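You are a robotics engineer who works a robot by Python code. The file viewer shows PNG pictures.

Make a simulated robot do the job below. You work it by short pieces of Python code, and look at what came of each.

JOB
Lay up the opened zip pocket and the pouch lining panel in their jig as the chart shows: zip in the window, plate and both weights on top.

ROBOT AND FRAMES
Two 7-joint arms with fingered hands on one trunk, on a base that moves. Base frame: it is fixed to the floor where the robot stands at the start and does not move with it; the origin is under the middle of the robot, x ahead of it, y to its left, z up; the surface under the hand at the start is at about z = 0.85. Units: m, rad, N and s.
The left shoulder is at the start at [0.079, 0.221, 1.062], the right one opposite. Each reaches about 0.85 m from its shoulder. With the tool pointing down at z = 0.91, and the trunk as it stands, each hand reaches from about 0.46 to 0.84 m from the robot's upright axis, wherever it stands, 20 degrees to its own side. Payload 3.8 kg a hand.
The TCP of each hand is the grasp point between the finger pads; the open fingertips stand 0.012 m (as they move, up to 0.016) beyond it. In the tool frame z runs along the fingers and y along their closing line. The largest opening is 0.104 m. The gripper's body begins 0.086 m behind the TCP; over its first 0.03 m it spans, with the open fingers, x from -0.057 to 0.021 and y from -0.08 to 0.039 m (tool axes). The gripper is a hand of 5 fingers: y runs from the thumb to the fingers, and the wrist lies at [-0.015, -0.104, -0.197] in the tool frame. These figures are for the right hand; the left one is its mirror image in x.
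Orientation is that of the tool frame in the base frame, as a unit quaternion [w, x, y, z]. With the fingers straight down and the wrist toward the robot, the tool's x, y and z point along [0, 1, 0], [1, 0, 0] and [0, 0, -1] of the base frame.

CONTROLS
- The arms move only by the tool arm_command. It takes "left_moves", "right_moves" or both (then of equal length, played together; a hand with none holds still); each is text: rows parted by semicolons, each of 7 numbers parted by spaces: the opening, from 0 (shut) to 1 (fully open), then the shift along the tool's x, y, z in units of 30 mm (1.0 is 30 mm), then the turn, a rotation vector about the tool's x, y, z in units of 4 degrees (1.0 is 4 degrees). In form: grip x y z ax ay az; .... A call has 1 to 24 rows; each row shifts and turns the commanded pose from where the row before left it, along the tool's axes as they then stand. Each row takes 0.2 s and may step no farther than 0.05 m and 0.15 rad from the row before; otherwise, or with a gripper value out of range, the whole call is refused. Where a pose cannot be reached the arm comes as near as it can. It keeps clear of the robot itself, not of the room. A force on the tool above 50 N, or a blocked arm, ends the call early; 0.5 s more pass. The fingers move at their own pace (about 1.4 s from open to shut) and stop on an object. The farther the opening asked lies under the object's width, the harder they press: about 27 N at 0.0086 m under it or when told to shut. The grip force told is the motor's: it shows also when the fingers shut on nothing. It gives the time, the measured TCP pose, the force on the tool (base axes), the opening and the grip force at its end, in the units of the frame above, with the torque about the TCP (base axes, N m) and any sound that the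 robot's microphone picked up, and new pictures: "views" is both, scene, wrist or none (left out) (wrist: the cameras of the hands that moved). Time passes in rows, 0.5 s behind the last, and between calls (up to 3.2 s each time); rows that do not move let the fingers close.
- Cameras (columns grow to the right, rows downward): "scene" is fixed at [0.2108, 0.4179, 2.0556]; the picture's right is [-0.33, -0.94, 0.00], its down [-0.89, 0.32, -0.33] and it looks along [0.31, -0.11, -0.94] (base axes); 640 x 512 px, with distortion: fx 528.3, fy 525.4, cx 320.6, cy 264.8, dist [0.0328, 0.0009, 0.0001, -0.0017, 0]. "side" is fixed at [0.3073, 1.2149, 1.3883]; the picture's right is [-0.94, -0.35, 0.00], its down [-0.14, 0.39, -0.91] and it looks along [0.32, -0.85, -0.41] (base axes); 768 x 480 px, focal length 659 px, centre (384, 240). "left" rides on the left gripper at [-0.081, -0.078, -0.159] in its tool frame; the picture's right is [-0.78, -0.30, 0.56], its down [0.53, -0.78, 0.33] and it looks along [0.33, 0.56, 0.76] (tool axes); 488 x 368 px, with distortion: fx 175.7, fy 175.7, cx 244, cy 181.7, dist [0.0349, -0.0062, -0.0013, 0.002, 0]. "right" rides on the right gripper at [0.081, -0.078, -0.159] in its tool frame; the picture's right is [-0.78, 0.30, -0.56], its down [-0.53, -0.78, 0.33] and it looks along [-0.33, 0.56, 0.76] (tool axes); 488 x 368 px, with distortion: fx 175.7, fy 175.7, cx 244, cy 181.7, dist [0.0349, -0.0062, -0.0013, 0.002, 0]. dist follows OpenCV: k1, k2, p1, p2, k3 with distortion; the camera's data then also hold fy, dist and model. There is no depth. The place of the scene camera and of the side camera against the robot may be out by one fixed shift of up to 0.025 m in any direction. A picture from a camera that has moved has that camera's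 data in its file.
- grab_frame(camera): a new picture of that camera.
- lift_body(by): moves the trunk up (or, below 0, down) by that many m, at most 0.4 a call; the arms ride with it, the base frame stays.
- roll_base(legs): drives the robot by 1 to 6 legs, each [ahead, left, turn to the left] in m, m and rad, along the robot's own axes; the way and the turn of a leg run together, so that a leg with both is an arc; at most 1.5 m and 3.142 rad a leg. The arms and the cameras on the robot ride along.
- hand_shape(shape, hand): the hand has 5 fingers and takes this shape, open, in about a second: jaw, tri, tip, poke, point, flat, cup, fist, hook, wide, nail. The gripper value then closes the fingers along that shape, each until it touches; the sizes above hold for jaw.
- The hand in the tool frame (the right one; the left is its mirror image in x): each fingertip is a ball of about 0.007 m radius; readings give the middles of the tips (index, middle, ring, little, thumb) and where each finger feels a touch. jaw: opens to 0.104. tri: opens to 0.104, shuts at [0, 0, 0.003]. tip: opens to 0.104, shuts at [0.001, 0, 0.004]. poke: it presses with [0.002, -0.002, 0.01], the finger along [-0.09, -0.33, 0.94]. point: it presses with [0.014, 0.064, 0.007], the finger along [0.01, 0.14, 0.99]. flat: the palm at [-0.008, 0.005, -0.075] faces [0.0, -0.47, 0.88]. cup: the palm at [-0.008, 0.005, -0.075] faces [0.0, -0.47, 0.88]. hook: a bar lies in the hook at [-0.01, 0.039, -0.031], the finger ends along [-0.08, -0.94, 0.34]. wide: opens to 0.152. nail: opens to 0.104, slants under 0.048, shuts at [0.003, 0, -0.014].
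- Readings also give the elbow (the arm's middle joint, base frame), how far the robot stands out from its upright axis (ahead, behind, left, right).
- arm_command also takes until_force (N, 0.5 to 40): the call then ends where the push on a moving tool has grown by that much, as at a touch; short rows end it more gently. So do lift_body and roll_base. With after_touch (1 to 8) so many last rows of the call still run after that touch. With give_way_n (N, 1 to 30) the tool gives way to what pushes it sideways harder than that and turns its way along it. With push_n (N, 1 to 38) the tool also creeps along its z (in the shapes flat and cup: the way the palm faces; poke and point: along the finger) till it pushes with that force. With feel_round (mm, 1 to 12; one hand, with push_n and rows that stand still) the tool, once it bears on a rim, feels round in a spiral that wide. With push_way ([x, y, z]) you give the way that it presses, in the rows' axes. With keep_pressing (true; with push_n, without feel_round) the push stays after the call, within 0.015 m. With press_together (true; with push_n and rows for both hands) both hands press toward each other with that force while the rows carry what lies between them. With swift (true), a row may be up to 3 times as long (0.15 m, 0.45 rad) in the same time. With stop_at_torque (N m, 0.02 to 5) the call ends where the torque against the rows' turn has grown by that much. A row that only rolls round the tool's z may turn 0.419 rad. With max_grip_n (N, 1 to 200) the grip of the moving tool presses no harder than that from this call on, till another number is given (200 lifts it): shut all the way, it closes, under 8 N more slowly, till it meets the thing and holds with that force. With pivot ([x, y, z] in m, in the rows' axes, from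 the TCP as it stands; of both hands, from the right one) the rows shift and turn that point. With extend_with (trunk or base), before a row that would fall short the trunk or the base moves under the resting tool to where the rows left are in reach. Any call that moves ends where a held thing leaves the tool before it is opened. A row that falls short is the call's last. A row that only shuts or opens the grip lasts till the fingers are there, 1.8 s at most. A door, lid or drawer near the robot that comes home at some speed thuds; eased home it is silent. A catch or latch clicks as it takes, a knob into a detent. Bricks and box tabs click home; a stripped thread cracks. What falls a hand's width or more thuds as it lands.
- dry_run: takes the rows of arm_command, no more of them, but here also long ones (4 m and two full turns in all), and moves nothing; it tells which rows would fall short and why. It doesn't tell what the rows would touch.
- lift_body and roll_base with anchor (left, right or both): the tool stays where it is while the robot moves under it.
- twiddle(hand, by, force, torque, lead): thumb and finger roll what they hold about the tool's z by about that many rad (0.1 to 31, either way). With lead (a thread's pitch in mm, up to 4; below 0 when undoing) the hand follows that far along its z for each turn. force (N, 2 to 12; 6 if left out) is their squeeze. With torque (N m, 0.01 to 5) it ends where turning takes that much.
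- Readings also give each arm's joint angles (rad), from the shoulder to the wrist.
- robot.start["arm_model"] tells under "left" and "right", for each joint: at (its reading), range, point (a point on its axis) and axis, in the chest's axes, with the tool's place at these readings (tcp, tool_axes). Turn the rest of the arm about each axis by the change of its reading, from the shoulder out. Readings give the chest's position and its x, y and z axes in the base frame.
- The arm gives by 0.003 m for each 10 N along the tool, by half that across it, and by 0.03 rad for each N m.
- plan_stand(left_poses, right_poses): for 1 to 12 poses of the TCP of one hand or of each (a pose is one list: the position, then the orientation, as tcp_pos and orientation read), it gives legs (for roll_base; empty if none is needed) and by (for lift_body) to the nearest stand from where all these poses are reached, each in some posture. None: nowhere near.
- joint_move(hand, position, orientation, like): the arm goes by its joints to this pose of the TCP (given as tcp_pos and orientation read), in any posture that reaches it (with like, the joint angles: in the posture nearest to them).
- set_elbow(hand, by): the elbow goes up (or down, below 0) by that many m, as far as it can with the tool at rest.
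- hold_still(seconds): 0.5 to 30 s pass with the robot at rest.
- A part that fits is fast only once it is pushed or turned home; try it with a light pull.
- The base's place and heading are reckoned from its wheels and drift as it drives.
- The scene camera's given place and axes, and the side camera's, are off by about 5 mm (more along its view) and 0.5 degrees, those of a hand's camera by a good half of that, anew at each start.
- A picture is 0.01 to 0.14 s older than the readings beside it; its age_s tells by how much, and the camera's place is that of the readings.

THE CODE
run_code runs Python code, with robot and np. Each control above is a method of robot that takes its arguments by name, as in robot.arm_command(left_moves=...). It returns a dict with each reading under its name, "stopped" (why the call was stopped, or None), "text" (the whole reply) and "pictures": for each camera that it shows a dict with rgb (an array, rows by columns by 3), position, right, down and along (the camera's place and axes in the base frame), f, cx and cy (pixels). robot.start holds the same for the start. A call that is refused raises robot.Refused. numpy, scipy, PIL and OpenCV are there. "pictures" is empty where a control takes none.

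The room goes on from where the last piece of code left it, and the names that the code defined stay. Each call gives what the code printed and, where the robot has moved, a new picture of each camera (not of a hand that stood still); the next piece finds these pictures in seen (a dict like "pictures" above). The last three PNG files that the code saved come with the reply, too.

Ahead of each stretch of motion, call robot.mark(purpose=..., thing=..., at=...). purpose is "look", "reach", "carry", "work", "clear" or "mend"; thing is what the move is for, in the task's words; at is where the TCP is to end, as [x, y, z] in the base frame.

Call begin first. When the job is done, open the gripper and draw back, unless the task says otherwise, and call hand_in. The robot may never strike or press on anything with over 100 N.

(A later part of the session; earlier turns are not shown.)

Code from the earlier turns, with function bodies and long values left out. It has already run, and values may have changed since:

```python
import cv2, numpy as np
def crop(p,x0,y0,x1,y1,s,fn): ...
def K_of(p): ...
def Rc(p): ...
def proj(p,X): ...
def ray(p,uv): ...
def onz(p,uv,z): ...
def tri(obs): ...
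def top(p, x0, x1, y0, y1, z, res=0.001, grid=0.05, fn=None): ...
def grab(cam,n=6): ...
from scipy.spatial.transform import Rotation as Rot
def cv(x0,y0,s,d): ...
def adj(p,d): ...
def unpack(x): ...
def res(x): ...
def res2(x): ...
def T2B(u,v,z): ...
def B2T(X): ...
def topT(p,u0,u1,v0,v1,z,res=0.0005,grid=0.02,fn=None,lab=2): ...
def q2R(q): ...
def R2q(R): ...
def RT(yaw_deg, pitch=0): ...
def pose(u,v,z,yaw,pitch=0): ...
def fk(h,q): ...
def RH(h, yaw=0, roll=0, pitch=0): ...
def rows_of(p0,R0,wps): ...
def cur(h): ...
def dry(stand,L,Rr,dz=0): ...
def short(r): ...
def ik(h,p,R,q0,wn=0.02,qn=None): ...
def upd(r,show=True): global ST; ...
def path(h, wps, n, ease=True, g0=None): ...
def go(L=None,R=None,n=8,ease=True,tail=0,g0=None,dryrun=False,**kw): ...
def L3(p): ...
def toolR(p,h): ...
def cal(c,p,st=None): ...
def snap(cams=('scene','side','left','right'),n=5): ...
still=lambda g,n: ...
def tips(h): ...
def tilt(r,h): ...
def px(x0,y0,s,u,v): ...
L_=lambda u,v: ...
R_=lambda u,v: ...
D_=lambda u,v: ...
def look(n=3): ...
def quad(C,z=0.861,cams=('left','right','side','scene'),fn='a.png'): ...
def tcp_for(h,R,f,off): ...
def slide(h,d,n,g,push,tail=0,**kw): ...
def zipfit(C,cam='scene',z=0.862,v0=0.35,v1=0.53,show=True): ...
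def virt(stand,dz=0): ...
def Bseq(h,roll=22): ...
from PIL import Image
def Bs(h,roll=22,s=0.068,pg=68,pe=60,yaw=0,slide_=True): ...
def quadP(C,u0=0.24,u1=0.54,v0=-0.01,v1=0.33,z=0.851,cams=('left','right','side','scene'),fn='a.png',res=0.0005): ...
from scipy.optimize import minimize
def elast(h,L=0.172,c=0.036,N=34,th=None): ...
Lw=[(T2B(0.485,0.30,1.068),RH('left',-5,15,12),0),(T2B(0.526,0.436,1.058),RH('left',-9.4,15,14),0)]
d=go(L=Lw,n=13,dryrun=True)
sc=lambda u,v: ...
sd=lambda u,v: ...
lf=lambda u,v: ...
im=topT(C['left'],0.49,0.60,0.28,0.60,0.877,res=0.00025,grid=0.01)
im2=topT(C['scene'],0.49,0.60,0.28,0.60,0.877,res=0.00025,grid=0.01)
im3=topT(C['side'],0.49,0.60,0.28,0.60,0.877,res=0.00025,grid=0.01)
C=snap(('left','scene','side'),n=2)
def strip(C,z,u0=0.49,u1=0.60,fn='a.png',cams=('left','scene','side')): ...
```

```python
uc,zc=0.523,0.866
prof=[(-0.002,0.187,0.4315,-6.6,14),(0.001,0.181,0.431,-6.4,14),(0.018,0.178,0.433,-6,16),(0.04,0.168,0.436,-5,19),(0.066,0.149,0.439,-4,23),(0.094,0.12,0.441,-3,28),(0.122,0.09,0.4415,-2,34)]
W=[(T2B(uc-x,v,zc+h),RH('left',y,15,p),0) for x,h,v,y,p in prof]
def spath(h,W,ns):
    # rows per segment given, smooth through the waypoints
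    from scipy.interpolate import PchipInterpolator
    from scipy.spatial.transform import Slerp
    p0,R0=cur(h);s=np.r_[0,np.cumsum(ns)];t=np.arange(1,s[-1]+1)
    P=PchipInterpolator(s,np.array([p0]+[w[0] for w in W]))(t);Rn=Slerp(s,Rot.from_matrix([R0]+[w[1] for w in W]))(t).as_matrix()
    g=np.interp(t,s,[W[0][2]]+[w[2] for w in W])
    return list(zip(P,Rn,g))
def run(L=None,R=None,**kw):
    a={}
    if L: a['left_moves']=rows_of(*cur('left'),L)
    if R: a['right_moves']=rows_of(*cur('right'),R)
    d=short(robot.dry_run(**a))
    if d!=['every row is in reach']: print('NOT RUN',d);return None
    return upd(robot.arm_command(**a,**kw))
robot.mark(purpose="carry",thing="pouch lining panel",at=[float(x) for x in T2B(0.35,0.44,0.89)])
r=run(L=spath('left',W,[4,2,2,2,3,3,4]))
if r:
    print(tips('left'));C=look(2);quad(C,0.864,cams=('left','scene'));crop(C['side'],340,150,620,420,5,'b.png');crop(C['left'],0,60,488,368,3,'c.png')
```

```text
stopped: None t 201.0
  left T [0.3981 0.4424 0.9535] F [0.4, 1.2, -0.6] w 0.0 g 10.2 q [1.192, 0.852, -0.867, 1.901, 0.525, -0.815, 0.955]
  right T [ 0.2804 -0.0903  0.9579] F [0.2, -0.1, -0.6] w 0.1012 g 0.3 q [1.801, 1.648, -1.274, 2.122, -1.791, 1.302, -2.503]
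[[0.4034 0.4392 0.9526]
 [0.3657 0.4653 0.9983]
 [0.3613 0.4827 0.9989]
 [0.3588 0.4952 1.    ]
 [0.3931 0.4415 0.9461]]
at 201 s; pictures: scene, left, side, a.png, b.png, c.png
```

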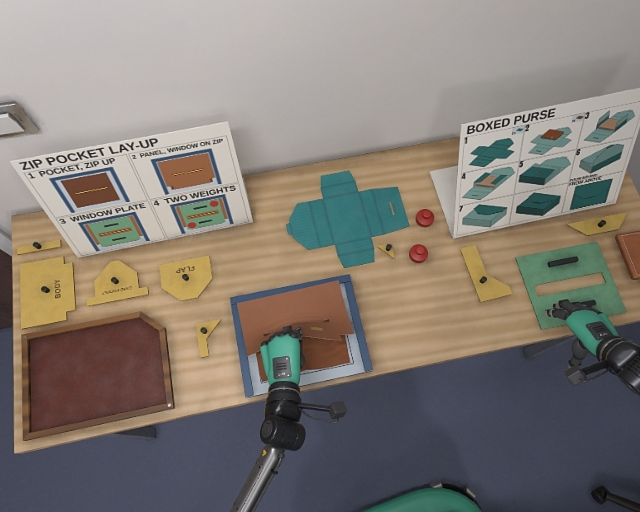

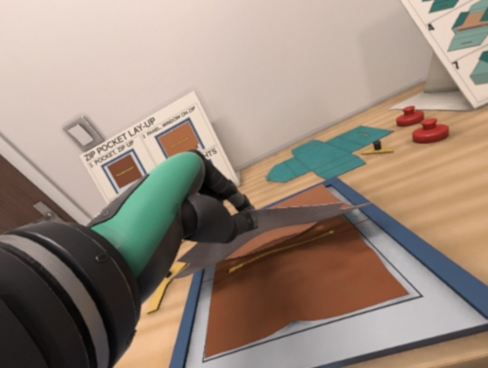

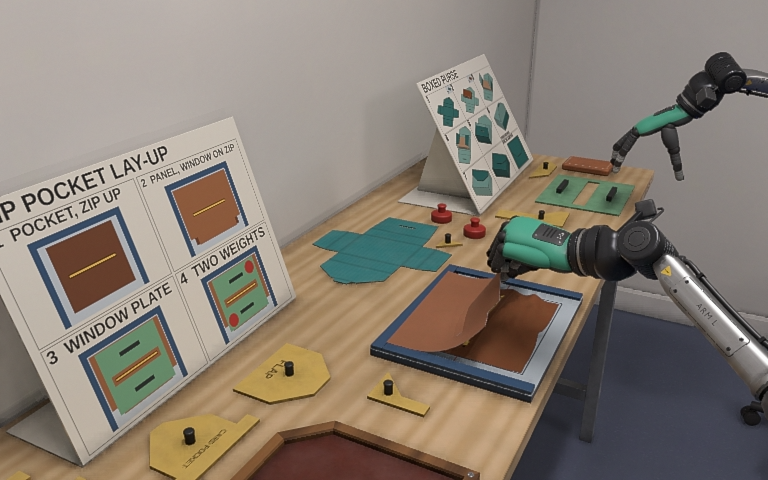

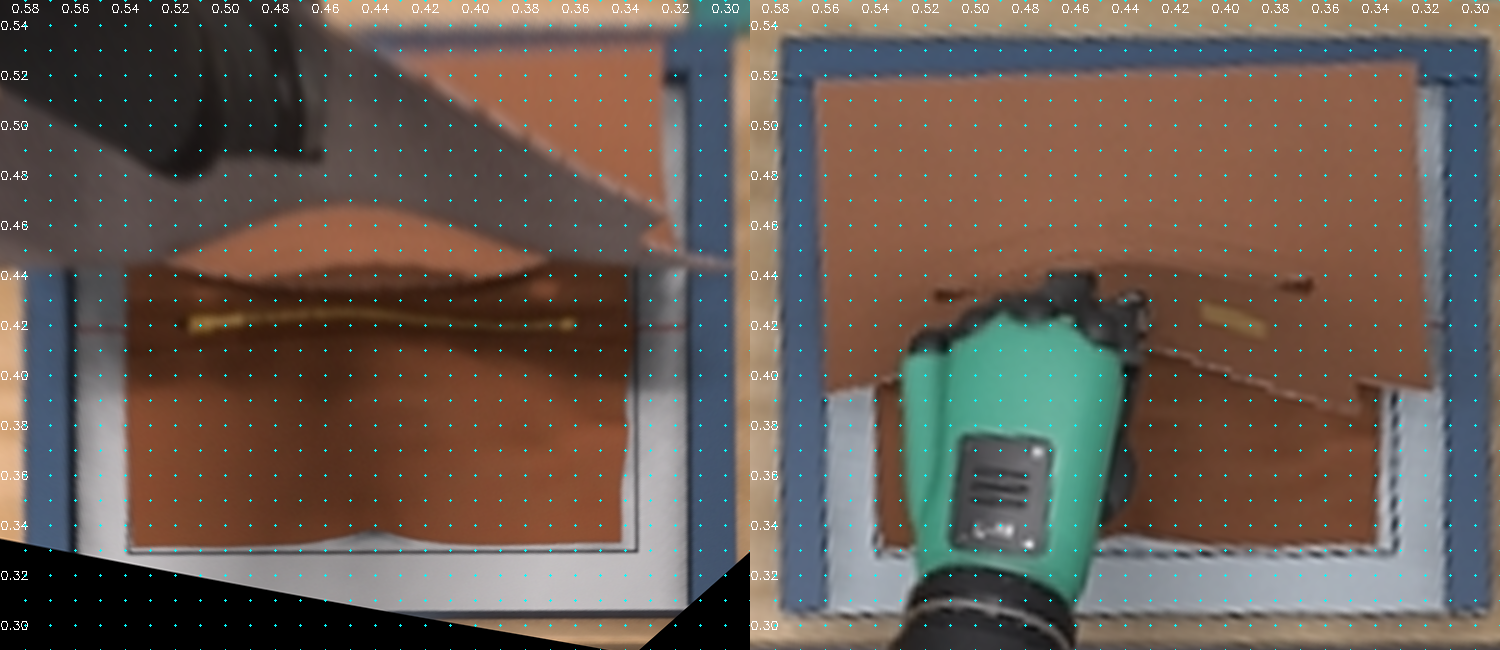

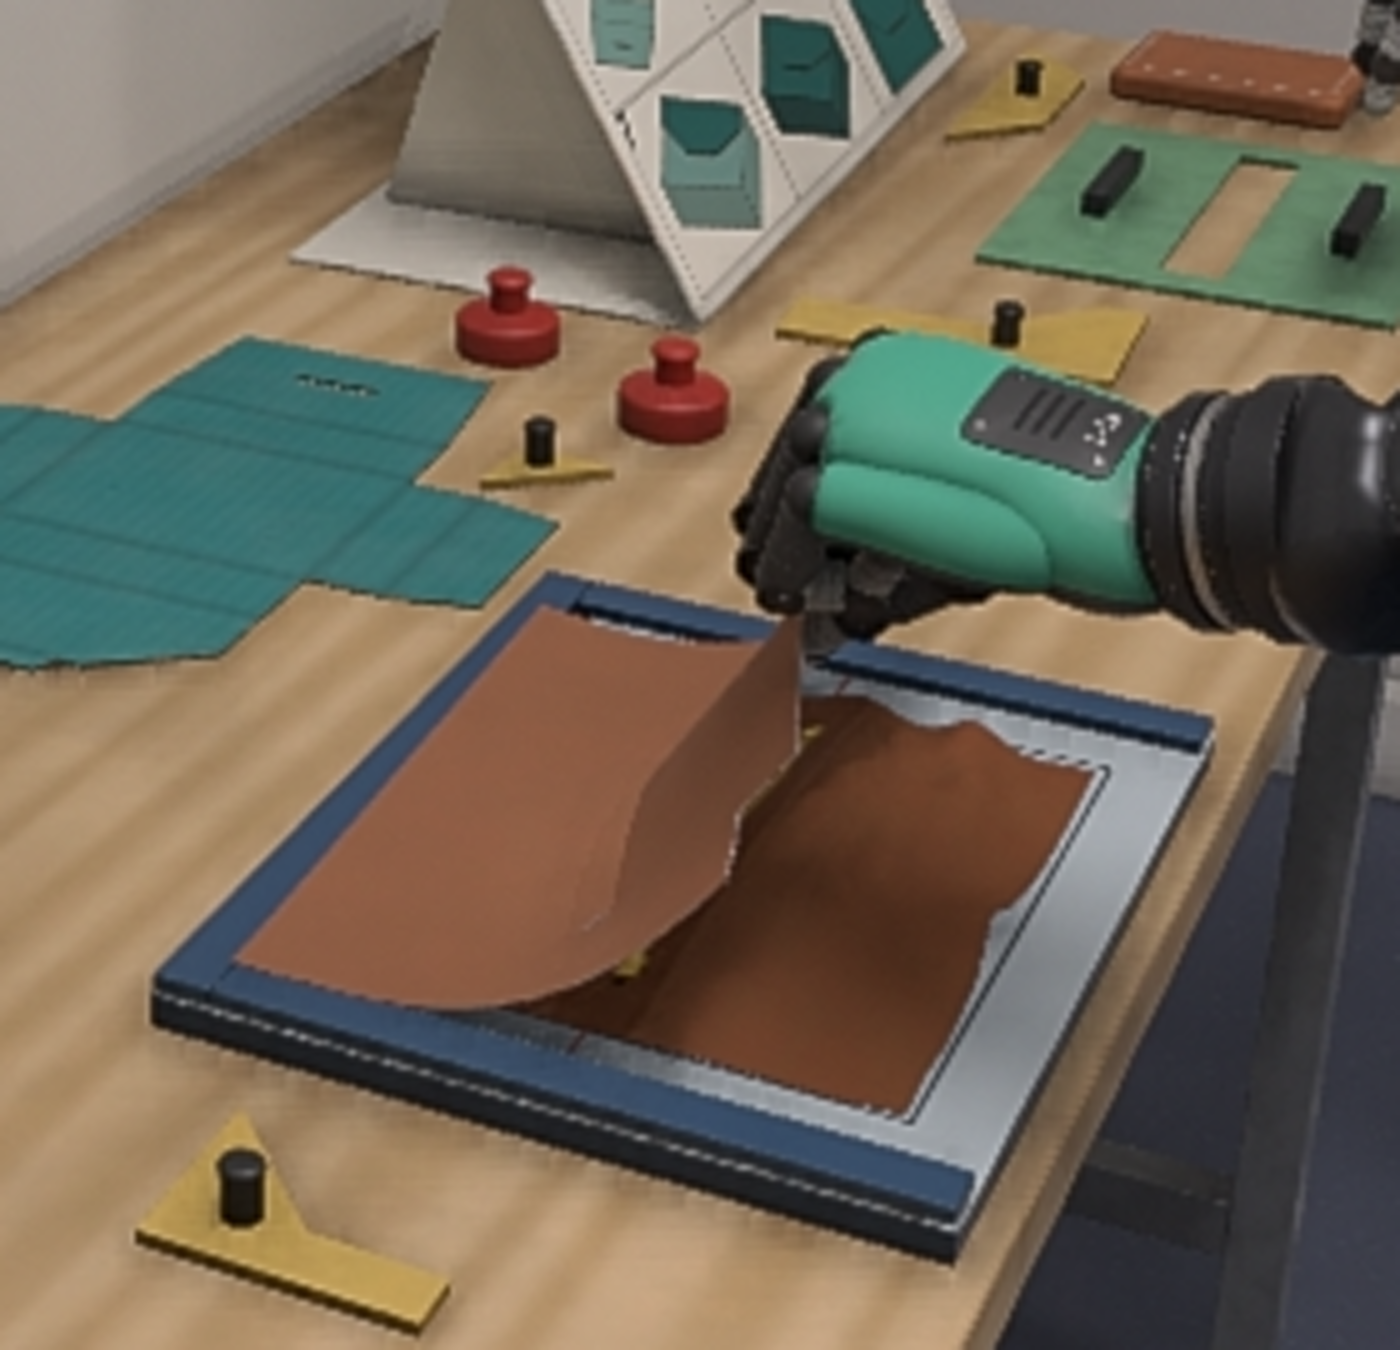

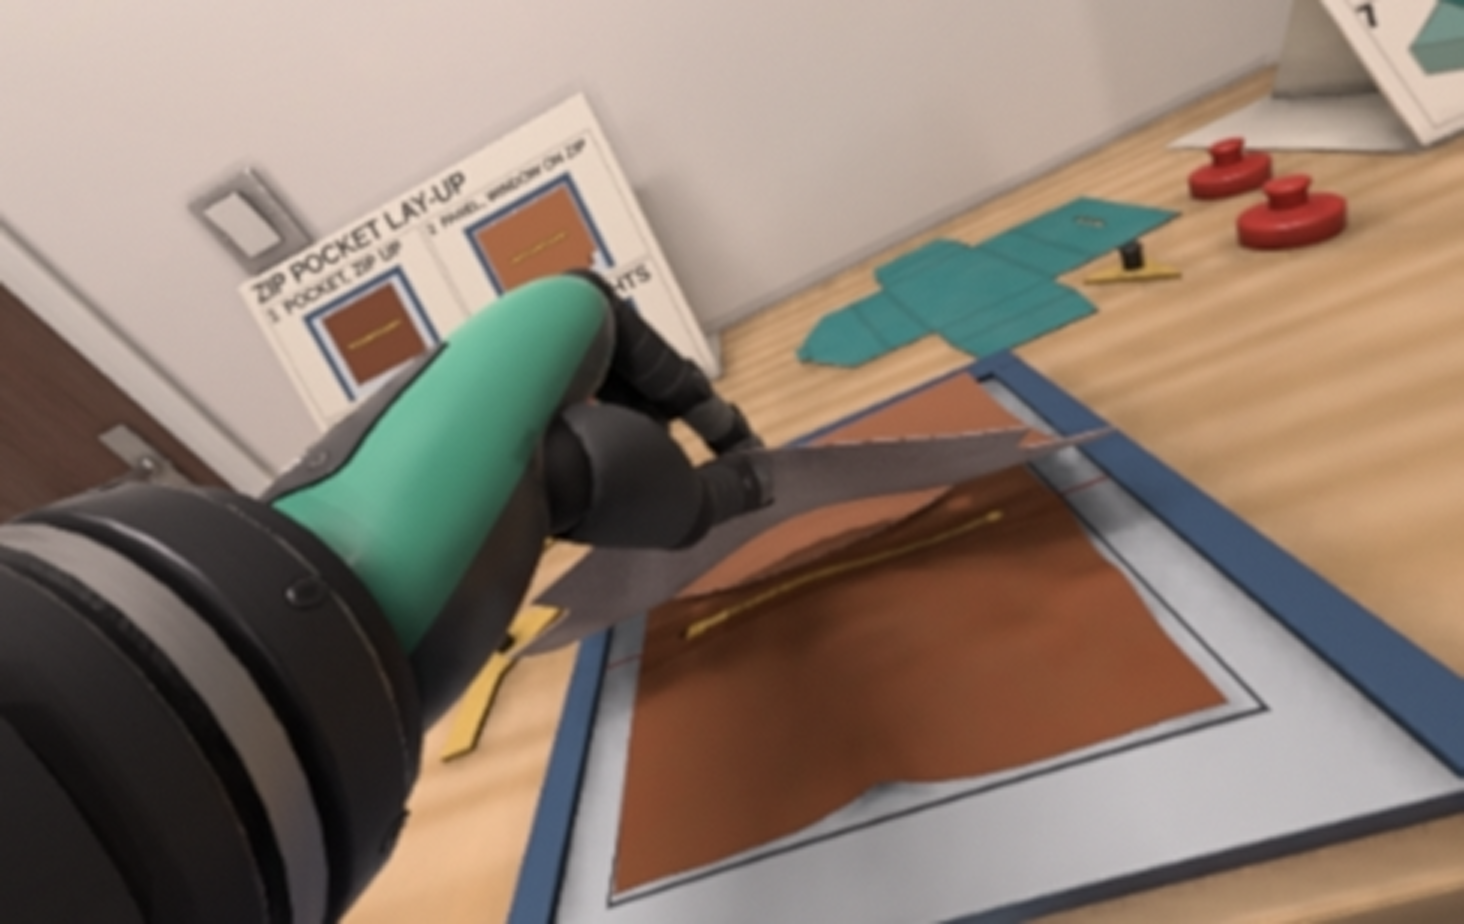

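```python
W=[(T2B(0.391,0.440,0.949),RH('left',-0.5,18.5,37),0),(T2B(0.372,0.439,0.929),RH('left',0.3,19.5,44),0)]
r=run(L=spath('left',W,[3,5]))
def rep(C,z=0.864):
    quad(C,z,cams=('left','scene'));crop(C['side'],350,230,610,420,5,'b.png');crop(C['left'],120,130,488,368,4,'c.png')
if r:
    print(tips('left'));C=look(3);rep(C)
```

```text
stopped: None t 203.0
  left T [0.3716 0.4397 0.9299] F [0.6, 1.1, 0.3] w 0.0 g 10.2 q [0.899, 0.929, -0.742, 2.0, 0.264, -0.51, 1.086]
  right T [ 0.2804 -0.0902  0.9579] F [-0.4, -0.2, -0.4] w 0.1012 g 0.1 q [1.801, 1.648, -1.274, 2.122, -1.791, 1.302, -2.503]
[[0.3767 0.436  0.9301]
 [0.3341 0.4682 0.9667]
 [0.3313 0.486  0.9656]
 [0.3299 0.4986 0.9656]
 [0.368  0.4387 0.9217]]
at 208 s; pictures: scene, left, side, a.png, b.png, c.png
```

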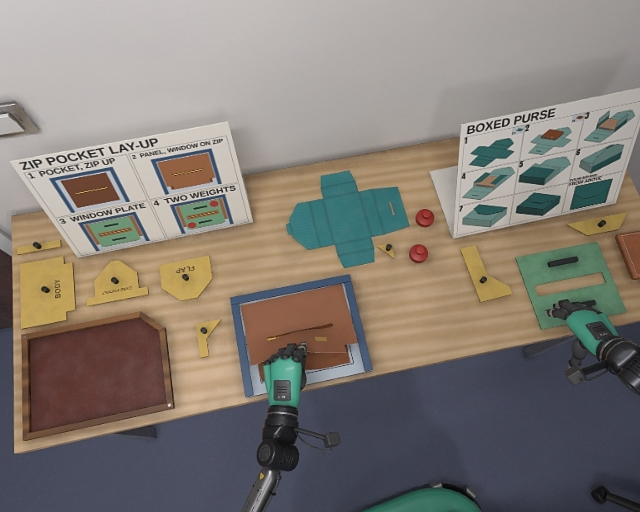

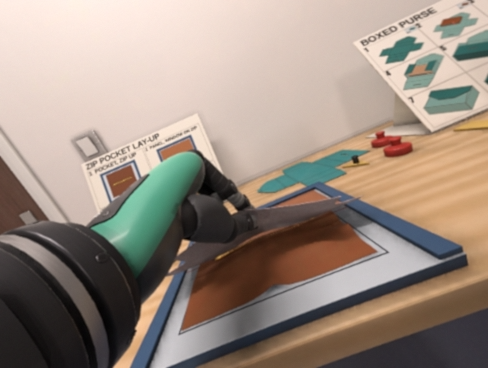

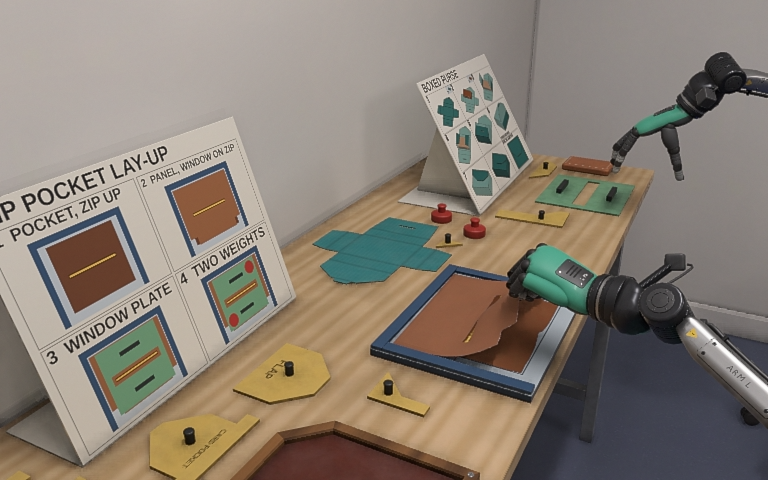

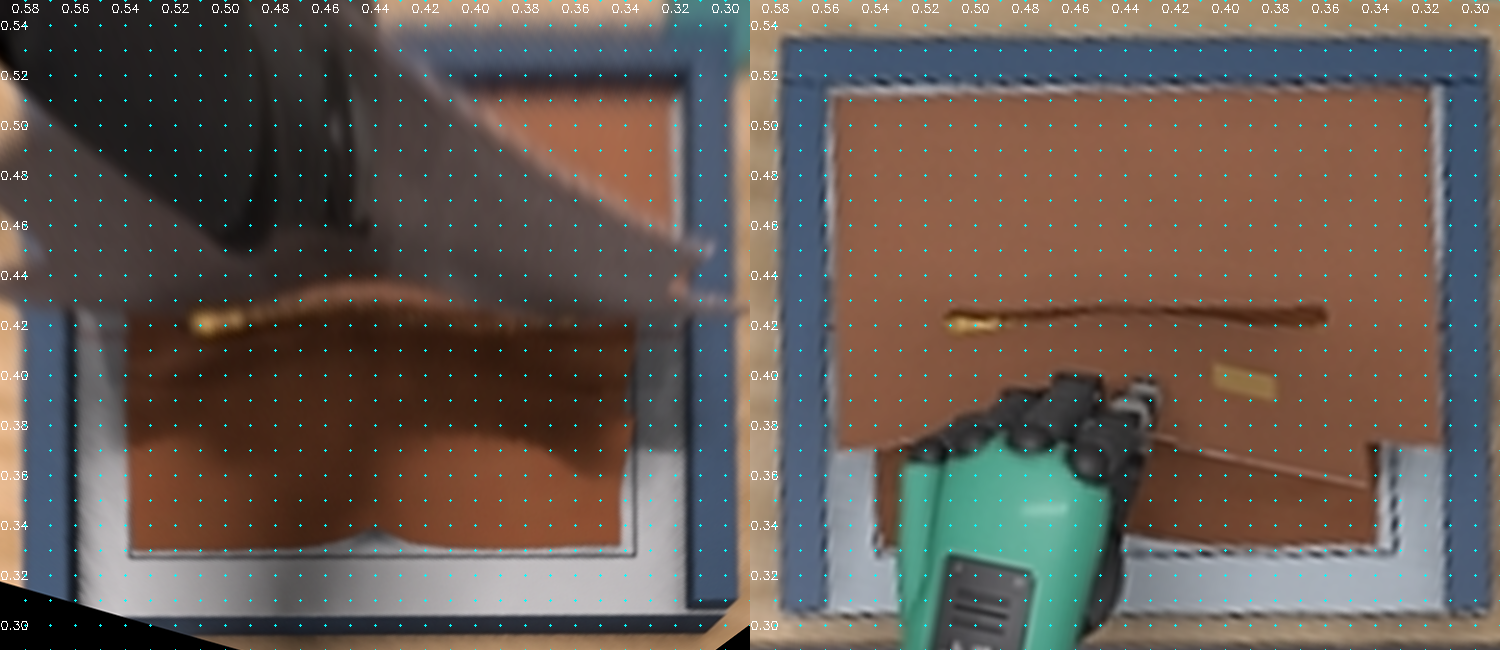

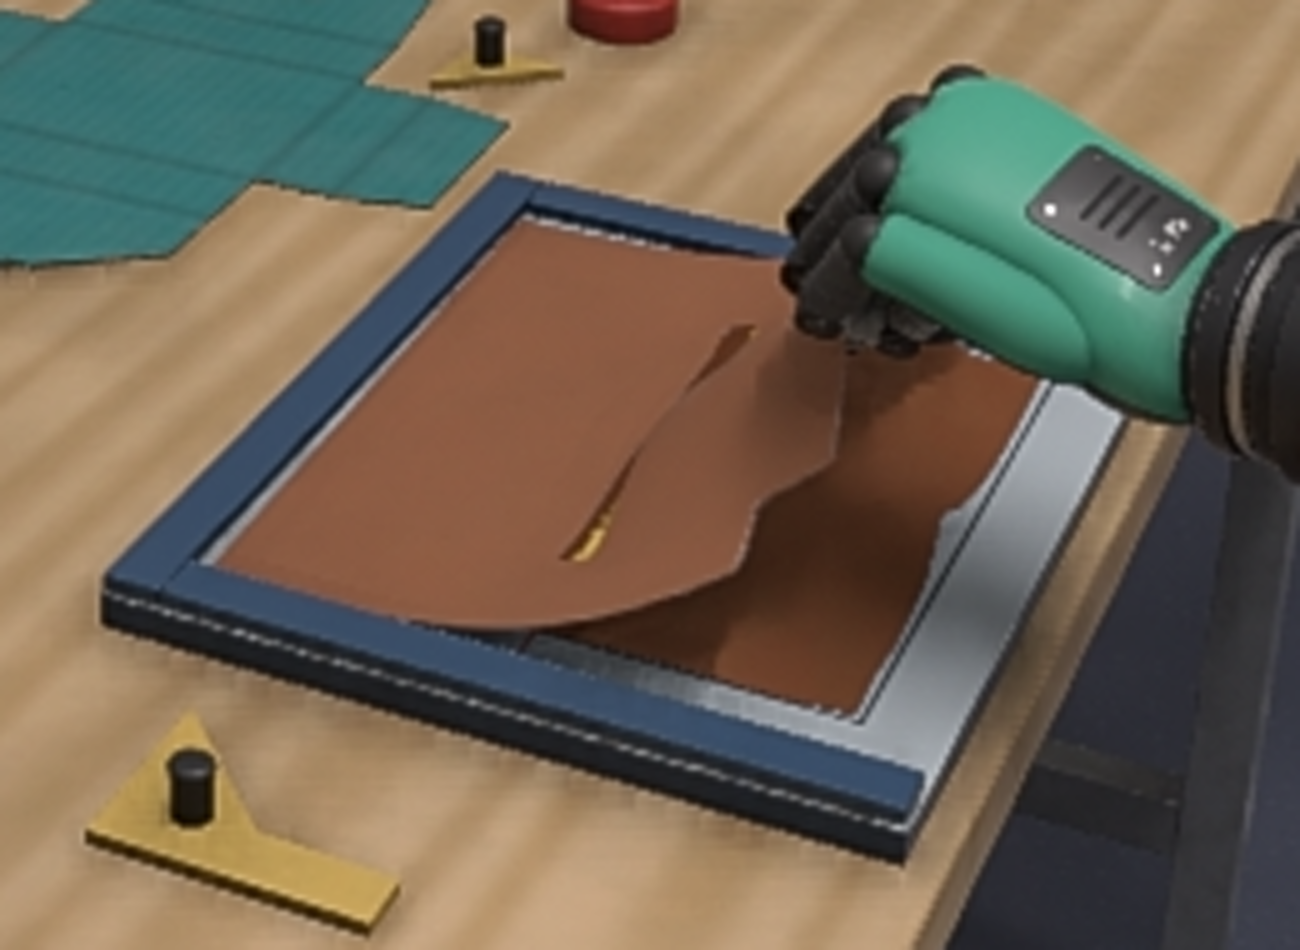

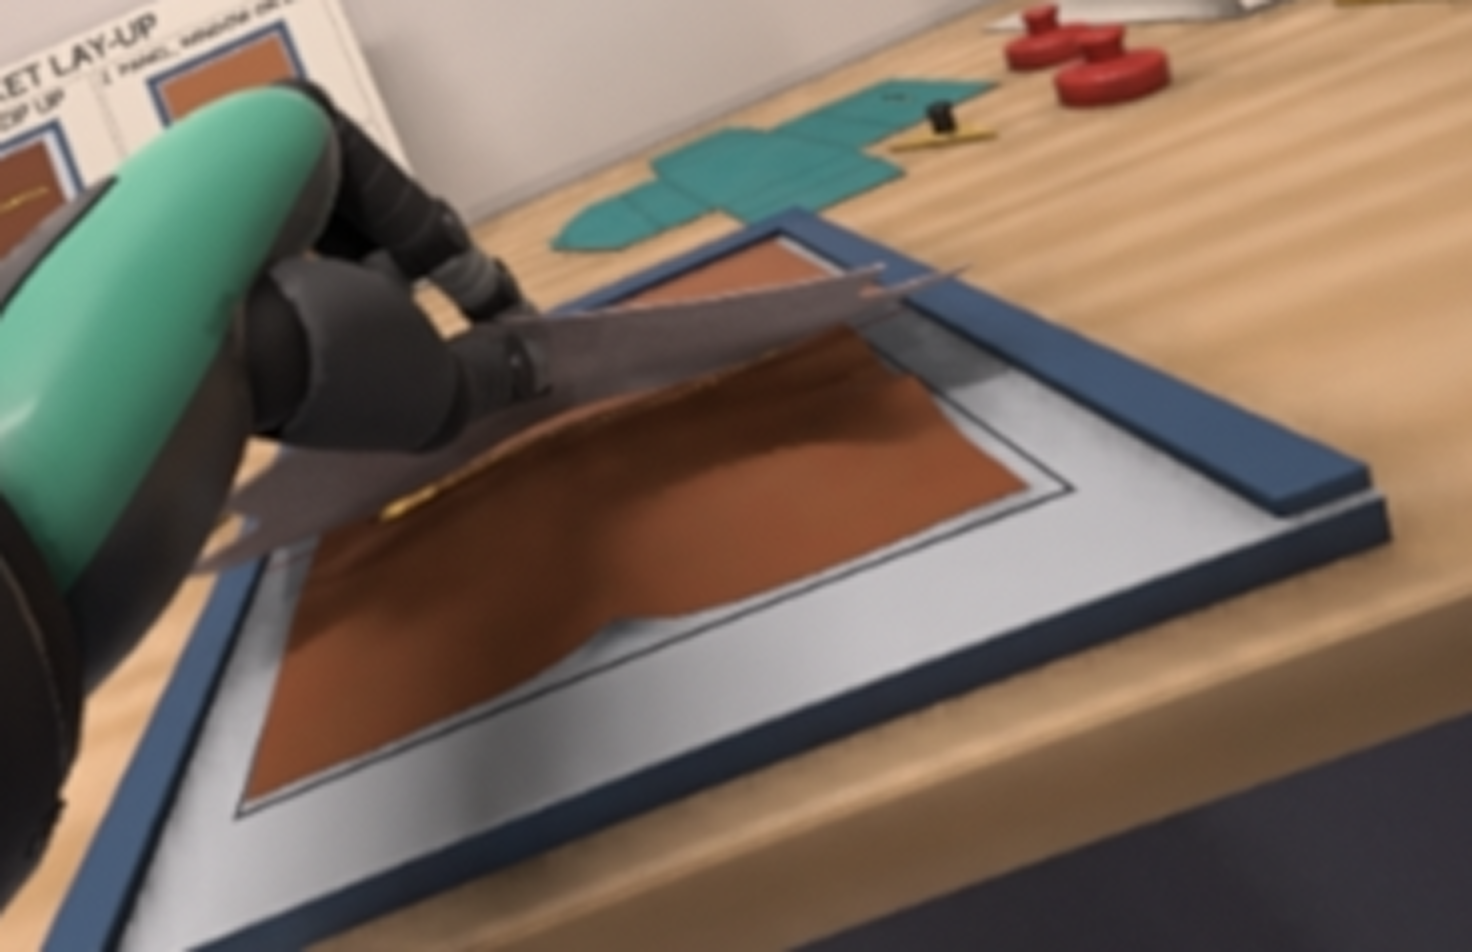

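```python
def edges(C,cam='scene',z=0.862,show=True):
    res=0.0002;im=topT(C[cam],0.49,0.53,0.29,0.59,z,res=res,grid=0).astype(float)
    s=im[...,0]-im[...,2];us=0.53-res*np.arange(s.shape[0]);vs=0.59-res*np.arange(s.shape[1]);out=[]
    for v in (0.53,0.48,0.435,0.39,0.34):
        k=np.abs(vs-v)<0.015;pr=s[:,k].mean(1);hi=pr[us<0.50].mean();lo=pr[(us>0.515)&(us<0.523)].min()
        i=np.where(pr>(hi+max(lo,-10))/2)[0];out.append(round(us[i[0]],4))
    if show: print('far edge at v .53 .48 .435 .39 .34:',out)
    return out
edges(C)
W=[(T2B(0.3635,0.4425,0.917),RH('left',0.4,19.5,50),0),(T2B(0.354,0.4432,0.902),RH('left',0.5,19.5,57),0)]
r=run(L=spath('left',W,[3,4]))
if r:
    print(tips('left'));C=look(3);rep(C,0.862);edges(C)
```

```text
far edge at v .53 .48 .435 .39 .34: [np.float64(0.5124), np.float64(0.5132), np.float64(0.5138), np.float64(0.5144), np.float64(0.515)]
stopped: None t 213.6
  left T [0.3543 0.4419 0.9031] F [-0.4, 0.1, -0.2] w 0.0 g 10.6 q [0.489, 0.759, -0.459, 2.007, -0.25, -0.258, 1.208]
  right T [ 0.2804 -0.0903  0.9578] F [0.6, 0.6, 0.1] w 0.1012 g 0.0 q [1.801, 1.648, -1.274, 2.122, -1.791, 1.302, -2.503]
[[0.3592 0.4381 0.9045]
 [0.3092 0.4704 0.9301]
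 [0.3067 0.4881 0.9283]
 [0.3054 0.5008 0.9279]
 [0.3526 0.4408 0.8943]]
far edge at v .53 .48 .435 .39 .34: [np.float64(0.5148), np.float64(0.5148), np.float64(0.5144), np.float64(0.5144), np.float64(0.5142)]
at 218 s; pictures: scene, left, side, a.png, b.png, c.png
```

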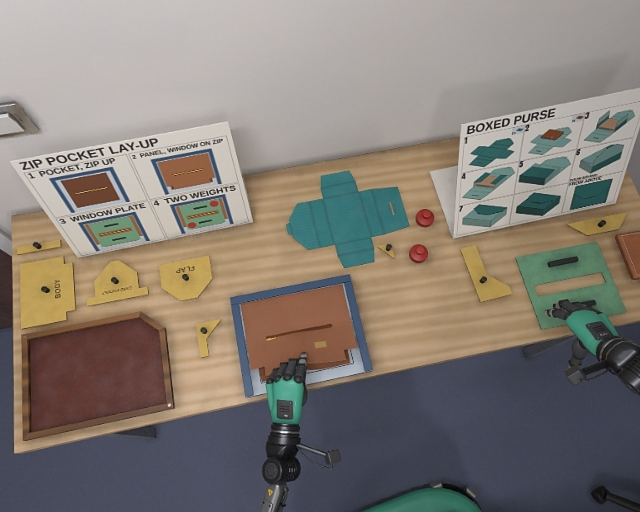

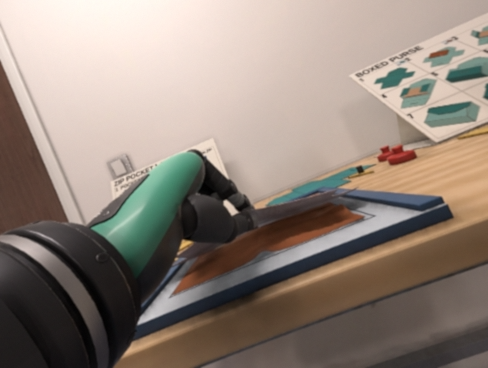

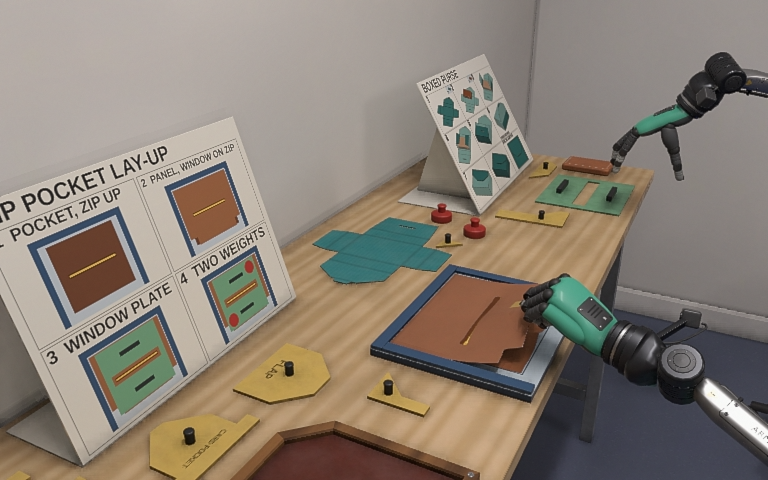

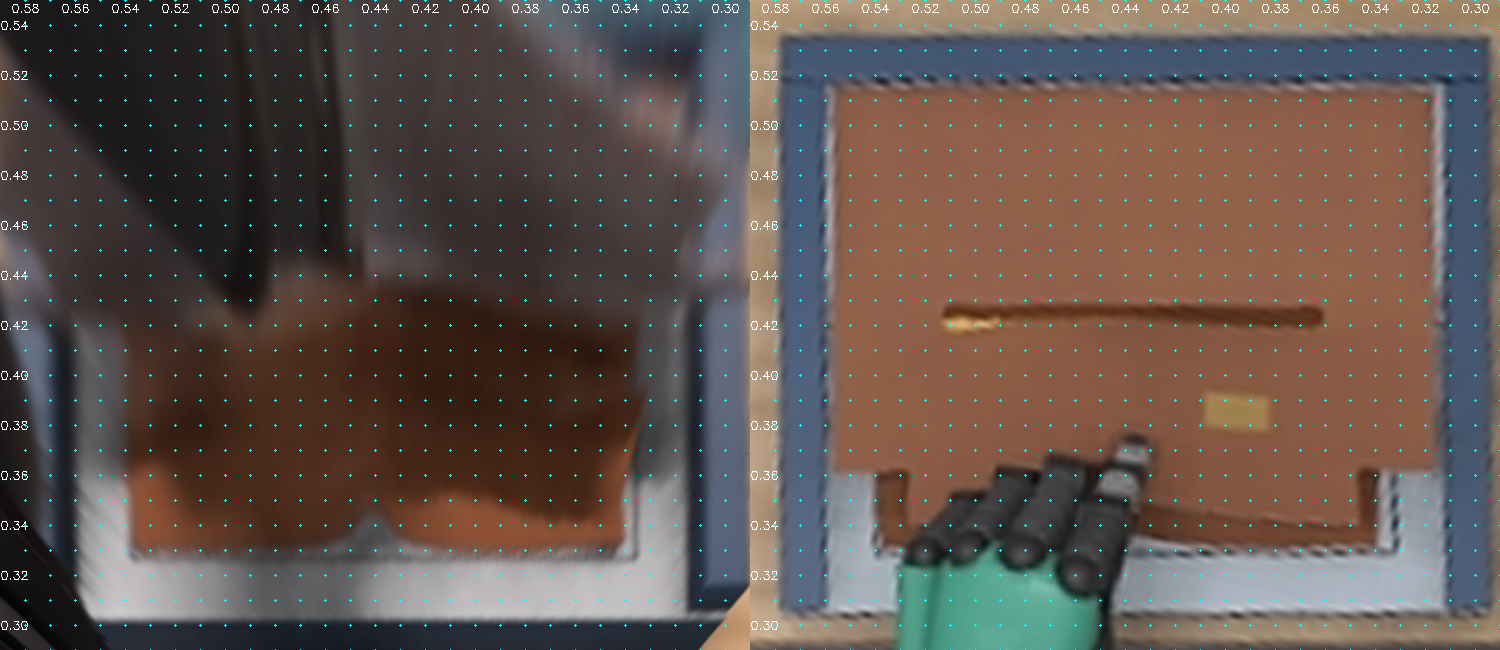

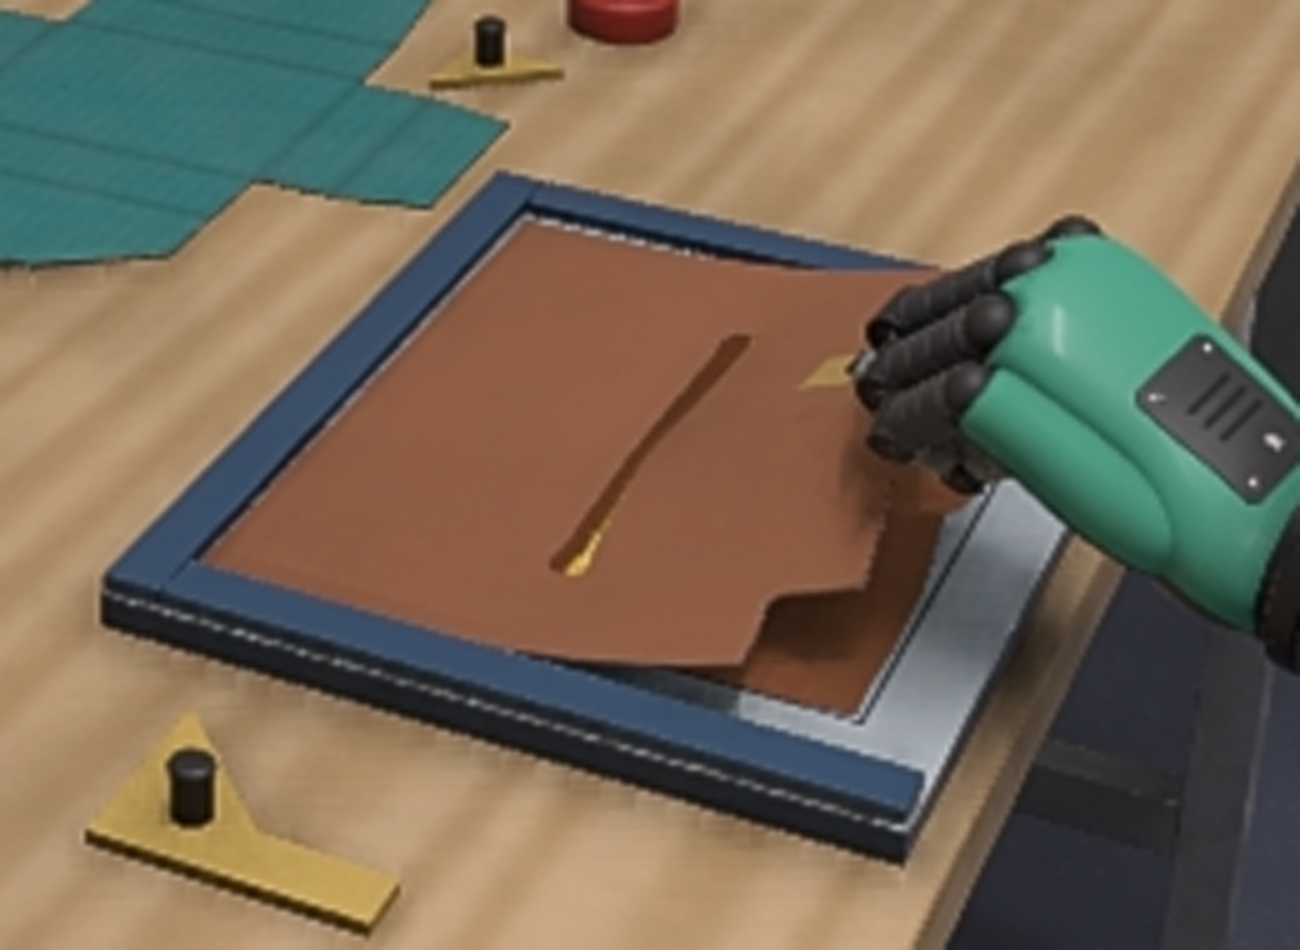

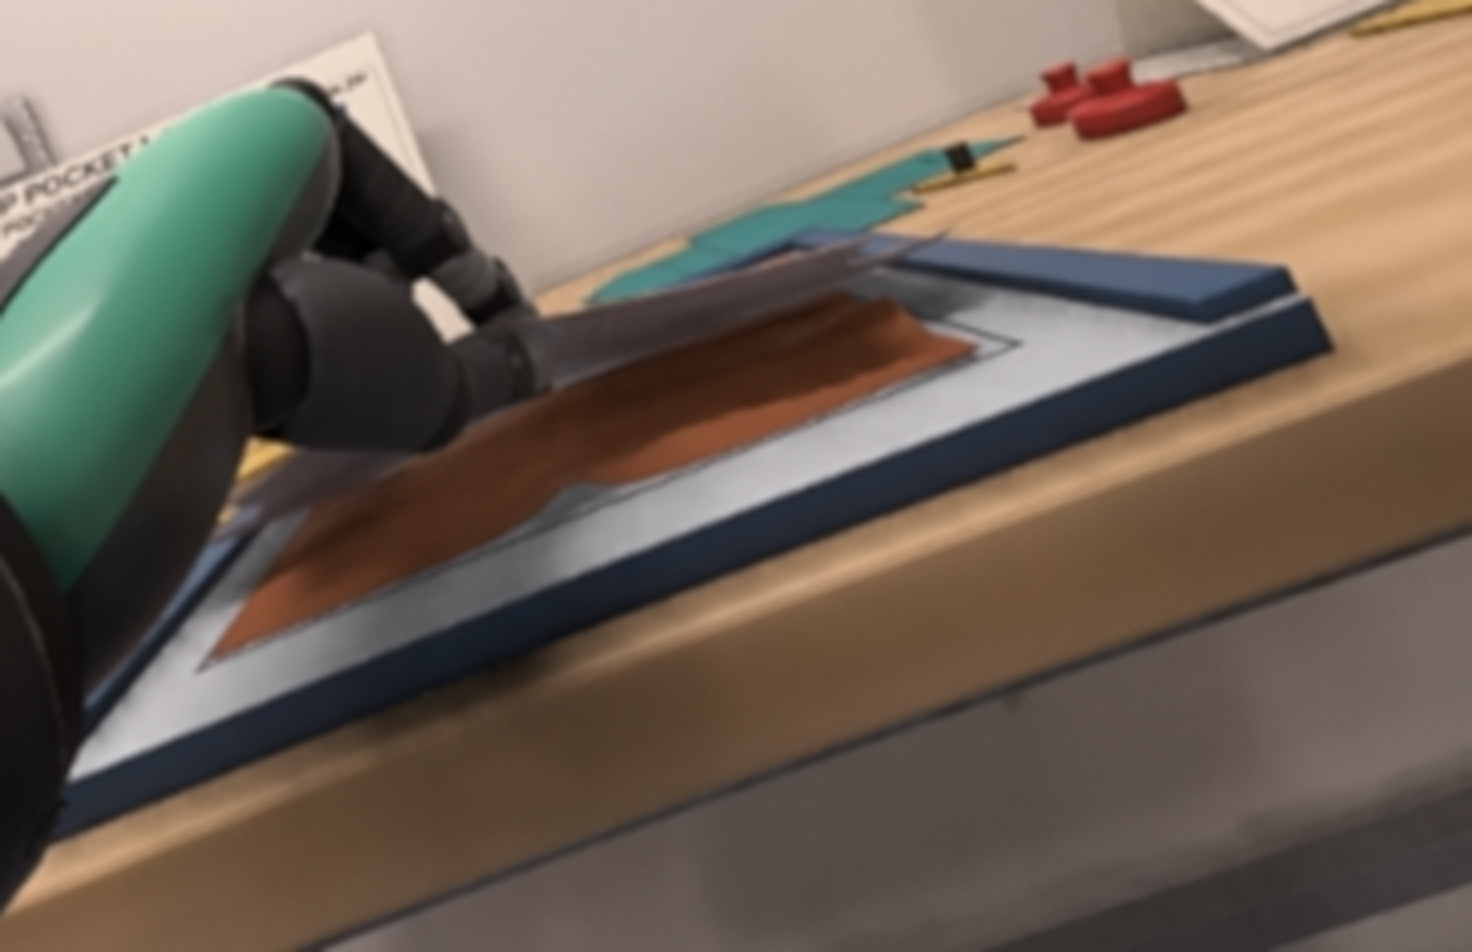

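```python
p,R=cur('left')
W=[(p+T2B(-0.0047,0.0005,-0.0005),RH('left',0.6,21,57),0)]
r=run(L=spath('left',W,[3]))
def win(C,cam='scene',z=0.863,fn=None):
    return topT(C[cam],0.40,0.44,0.34,0.53,z,res=0.000125,grid=0.005,lab=4)
if r:
    print(tips('left'));C=look(4);rep(C,0.862);edges(C);Image.fromarray(np.vstack([win(C),win(C,'side',0.864)])).save('c.png')
```

```text
stopped: None t 223.3
  left T [0.3486 0.4425 0.9031] F [0.0, 0.5, 0.6] w 0.0 g 10.2 q [0.485, 0.787, -0.459, 2.012, -0.222, -0.237, 1.22]
  right T [ 0.2804 -0.0902  0.9578] F [-0.1, 0.0, 0.0] w 0.1012 g 0.1 q [1.801, 1.648, -1.274, 2.122, -1.791, 1.302, -2.503]
[[0.3533 0.4387 0.9045]
 [0.3044 0.4722 0.9303]
 [0.3023 0.49   0.9284]
 [0.3012 0.5027 0.9279]
 [0.3468 0.4414 0.8943]]
far edge at v .53 .48 .435 .39 .34: [np.float64(0.5134), np.float64(0.5128), np.float64(0.5122), np.float64(0.5118), np.float64(0.5108)]
at 229 s; pictures: scene, left, side, a.png, b.png, c.png
```

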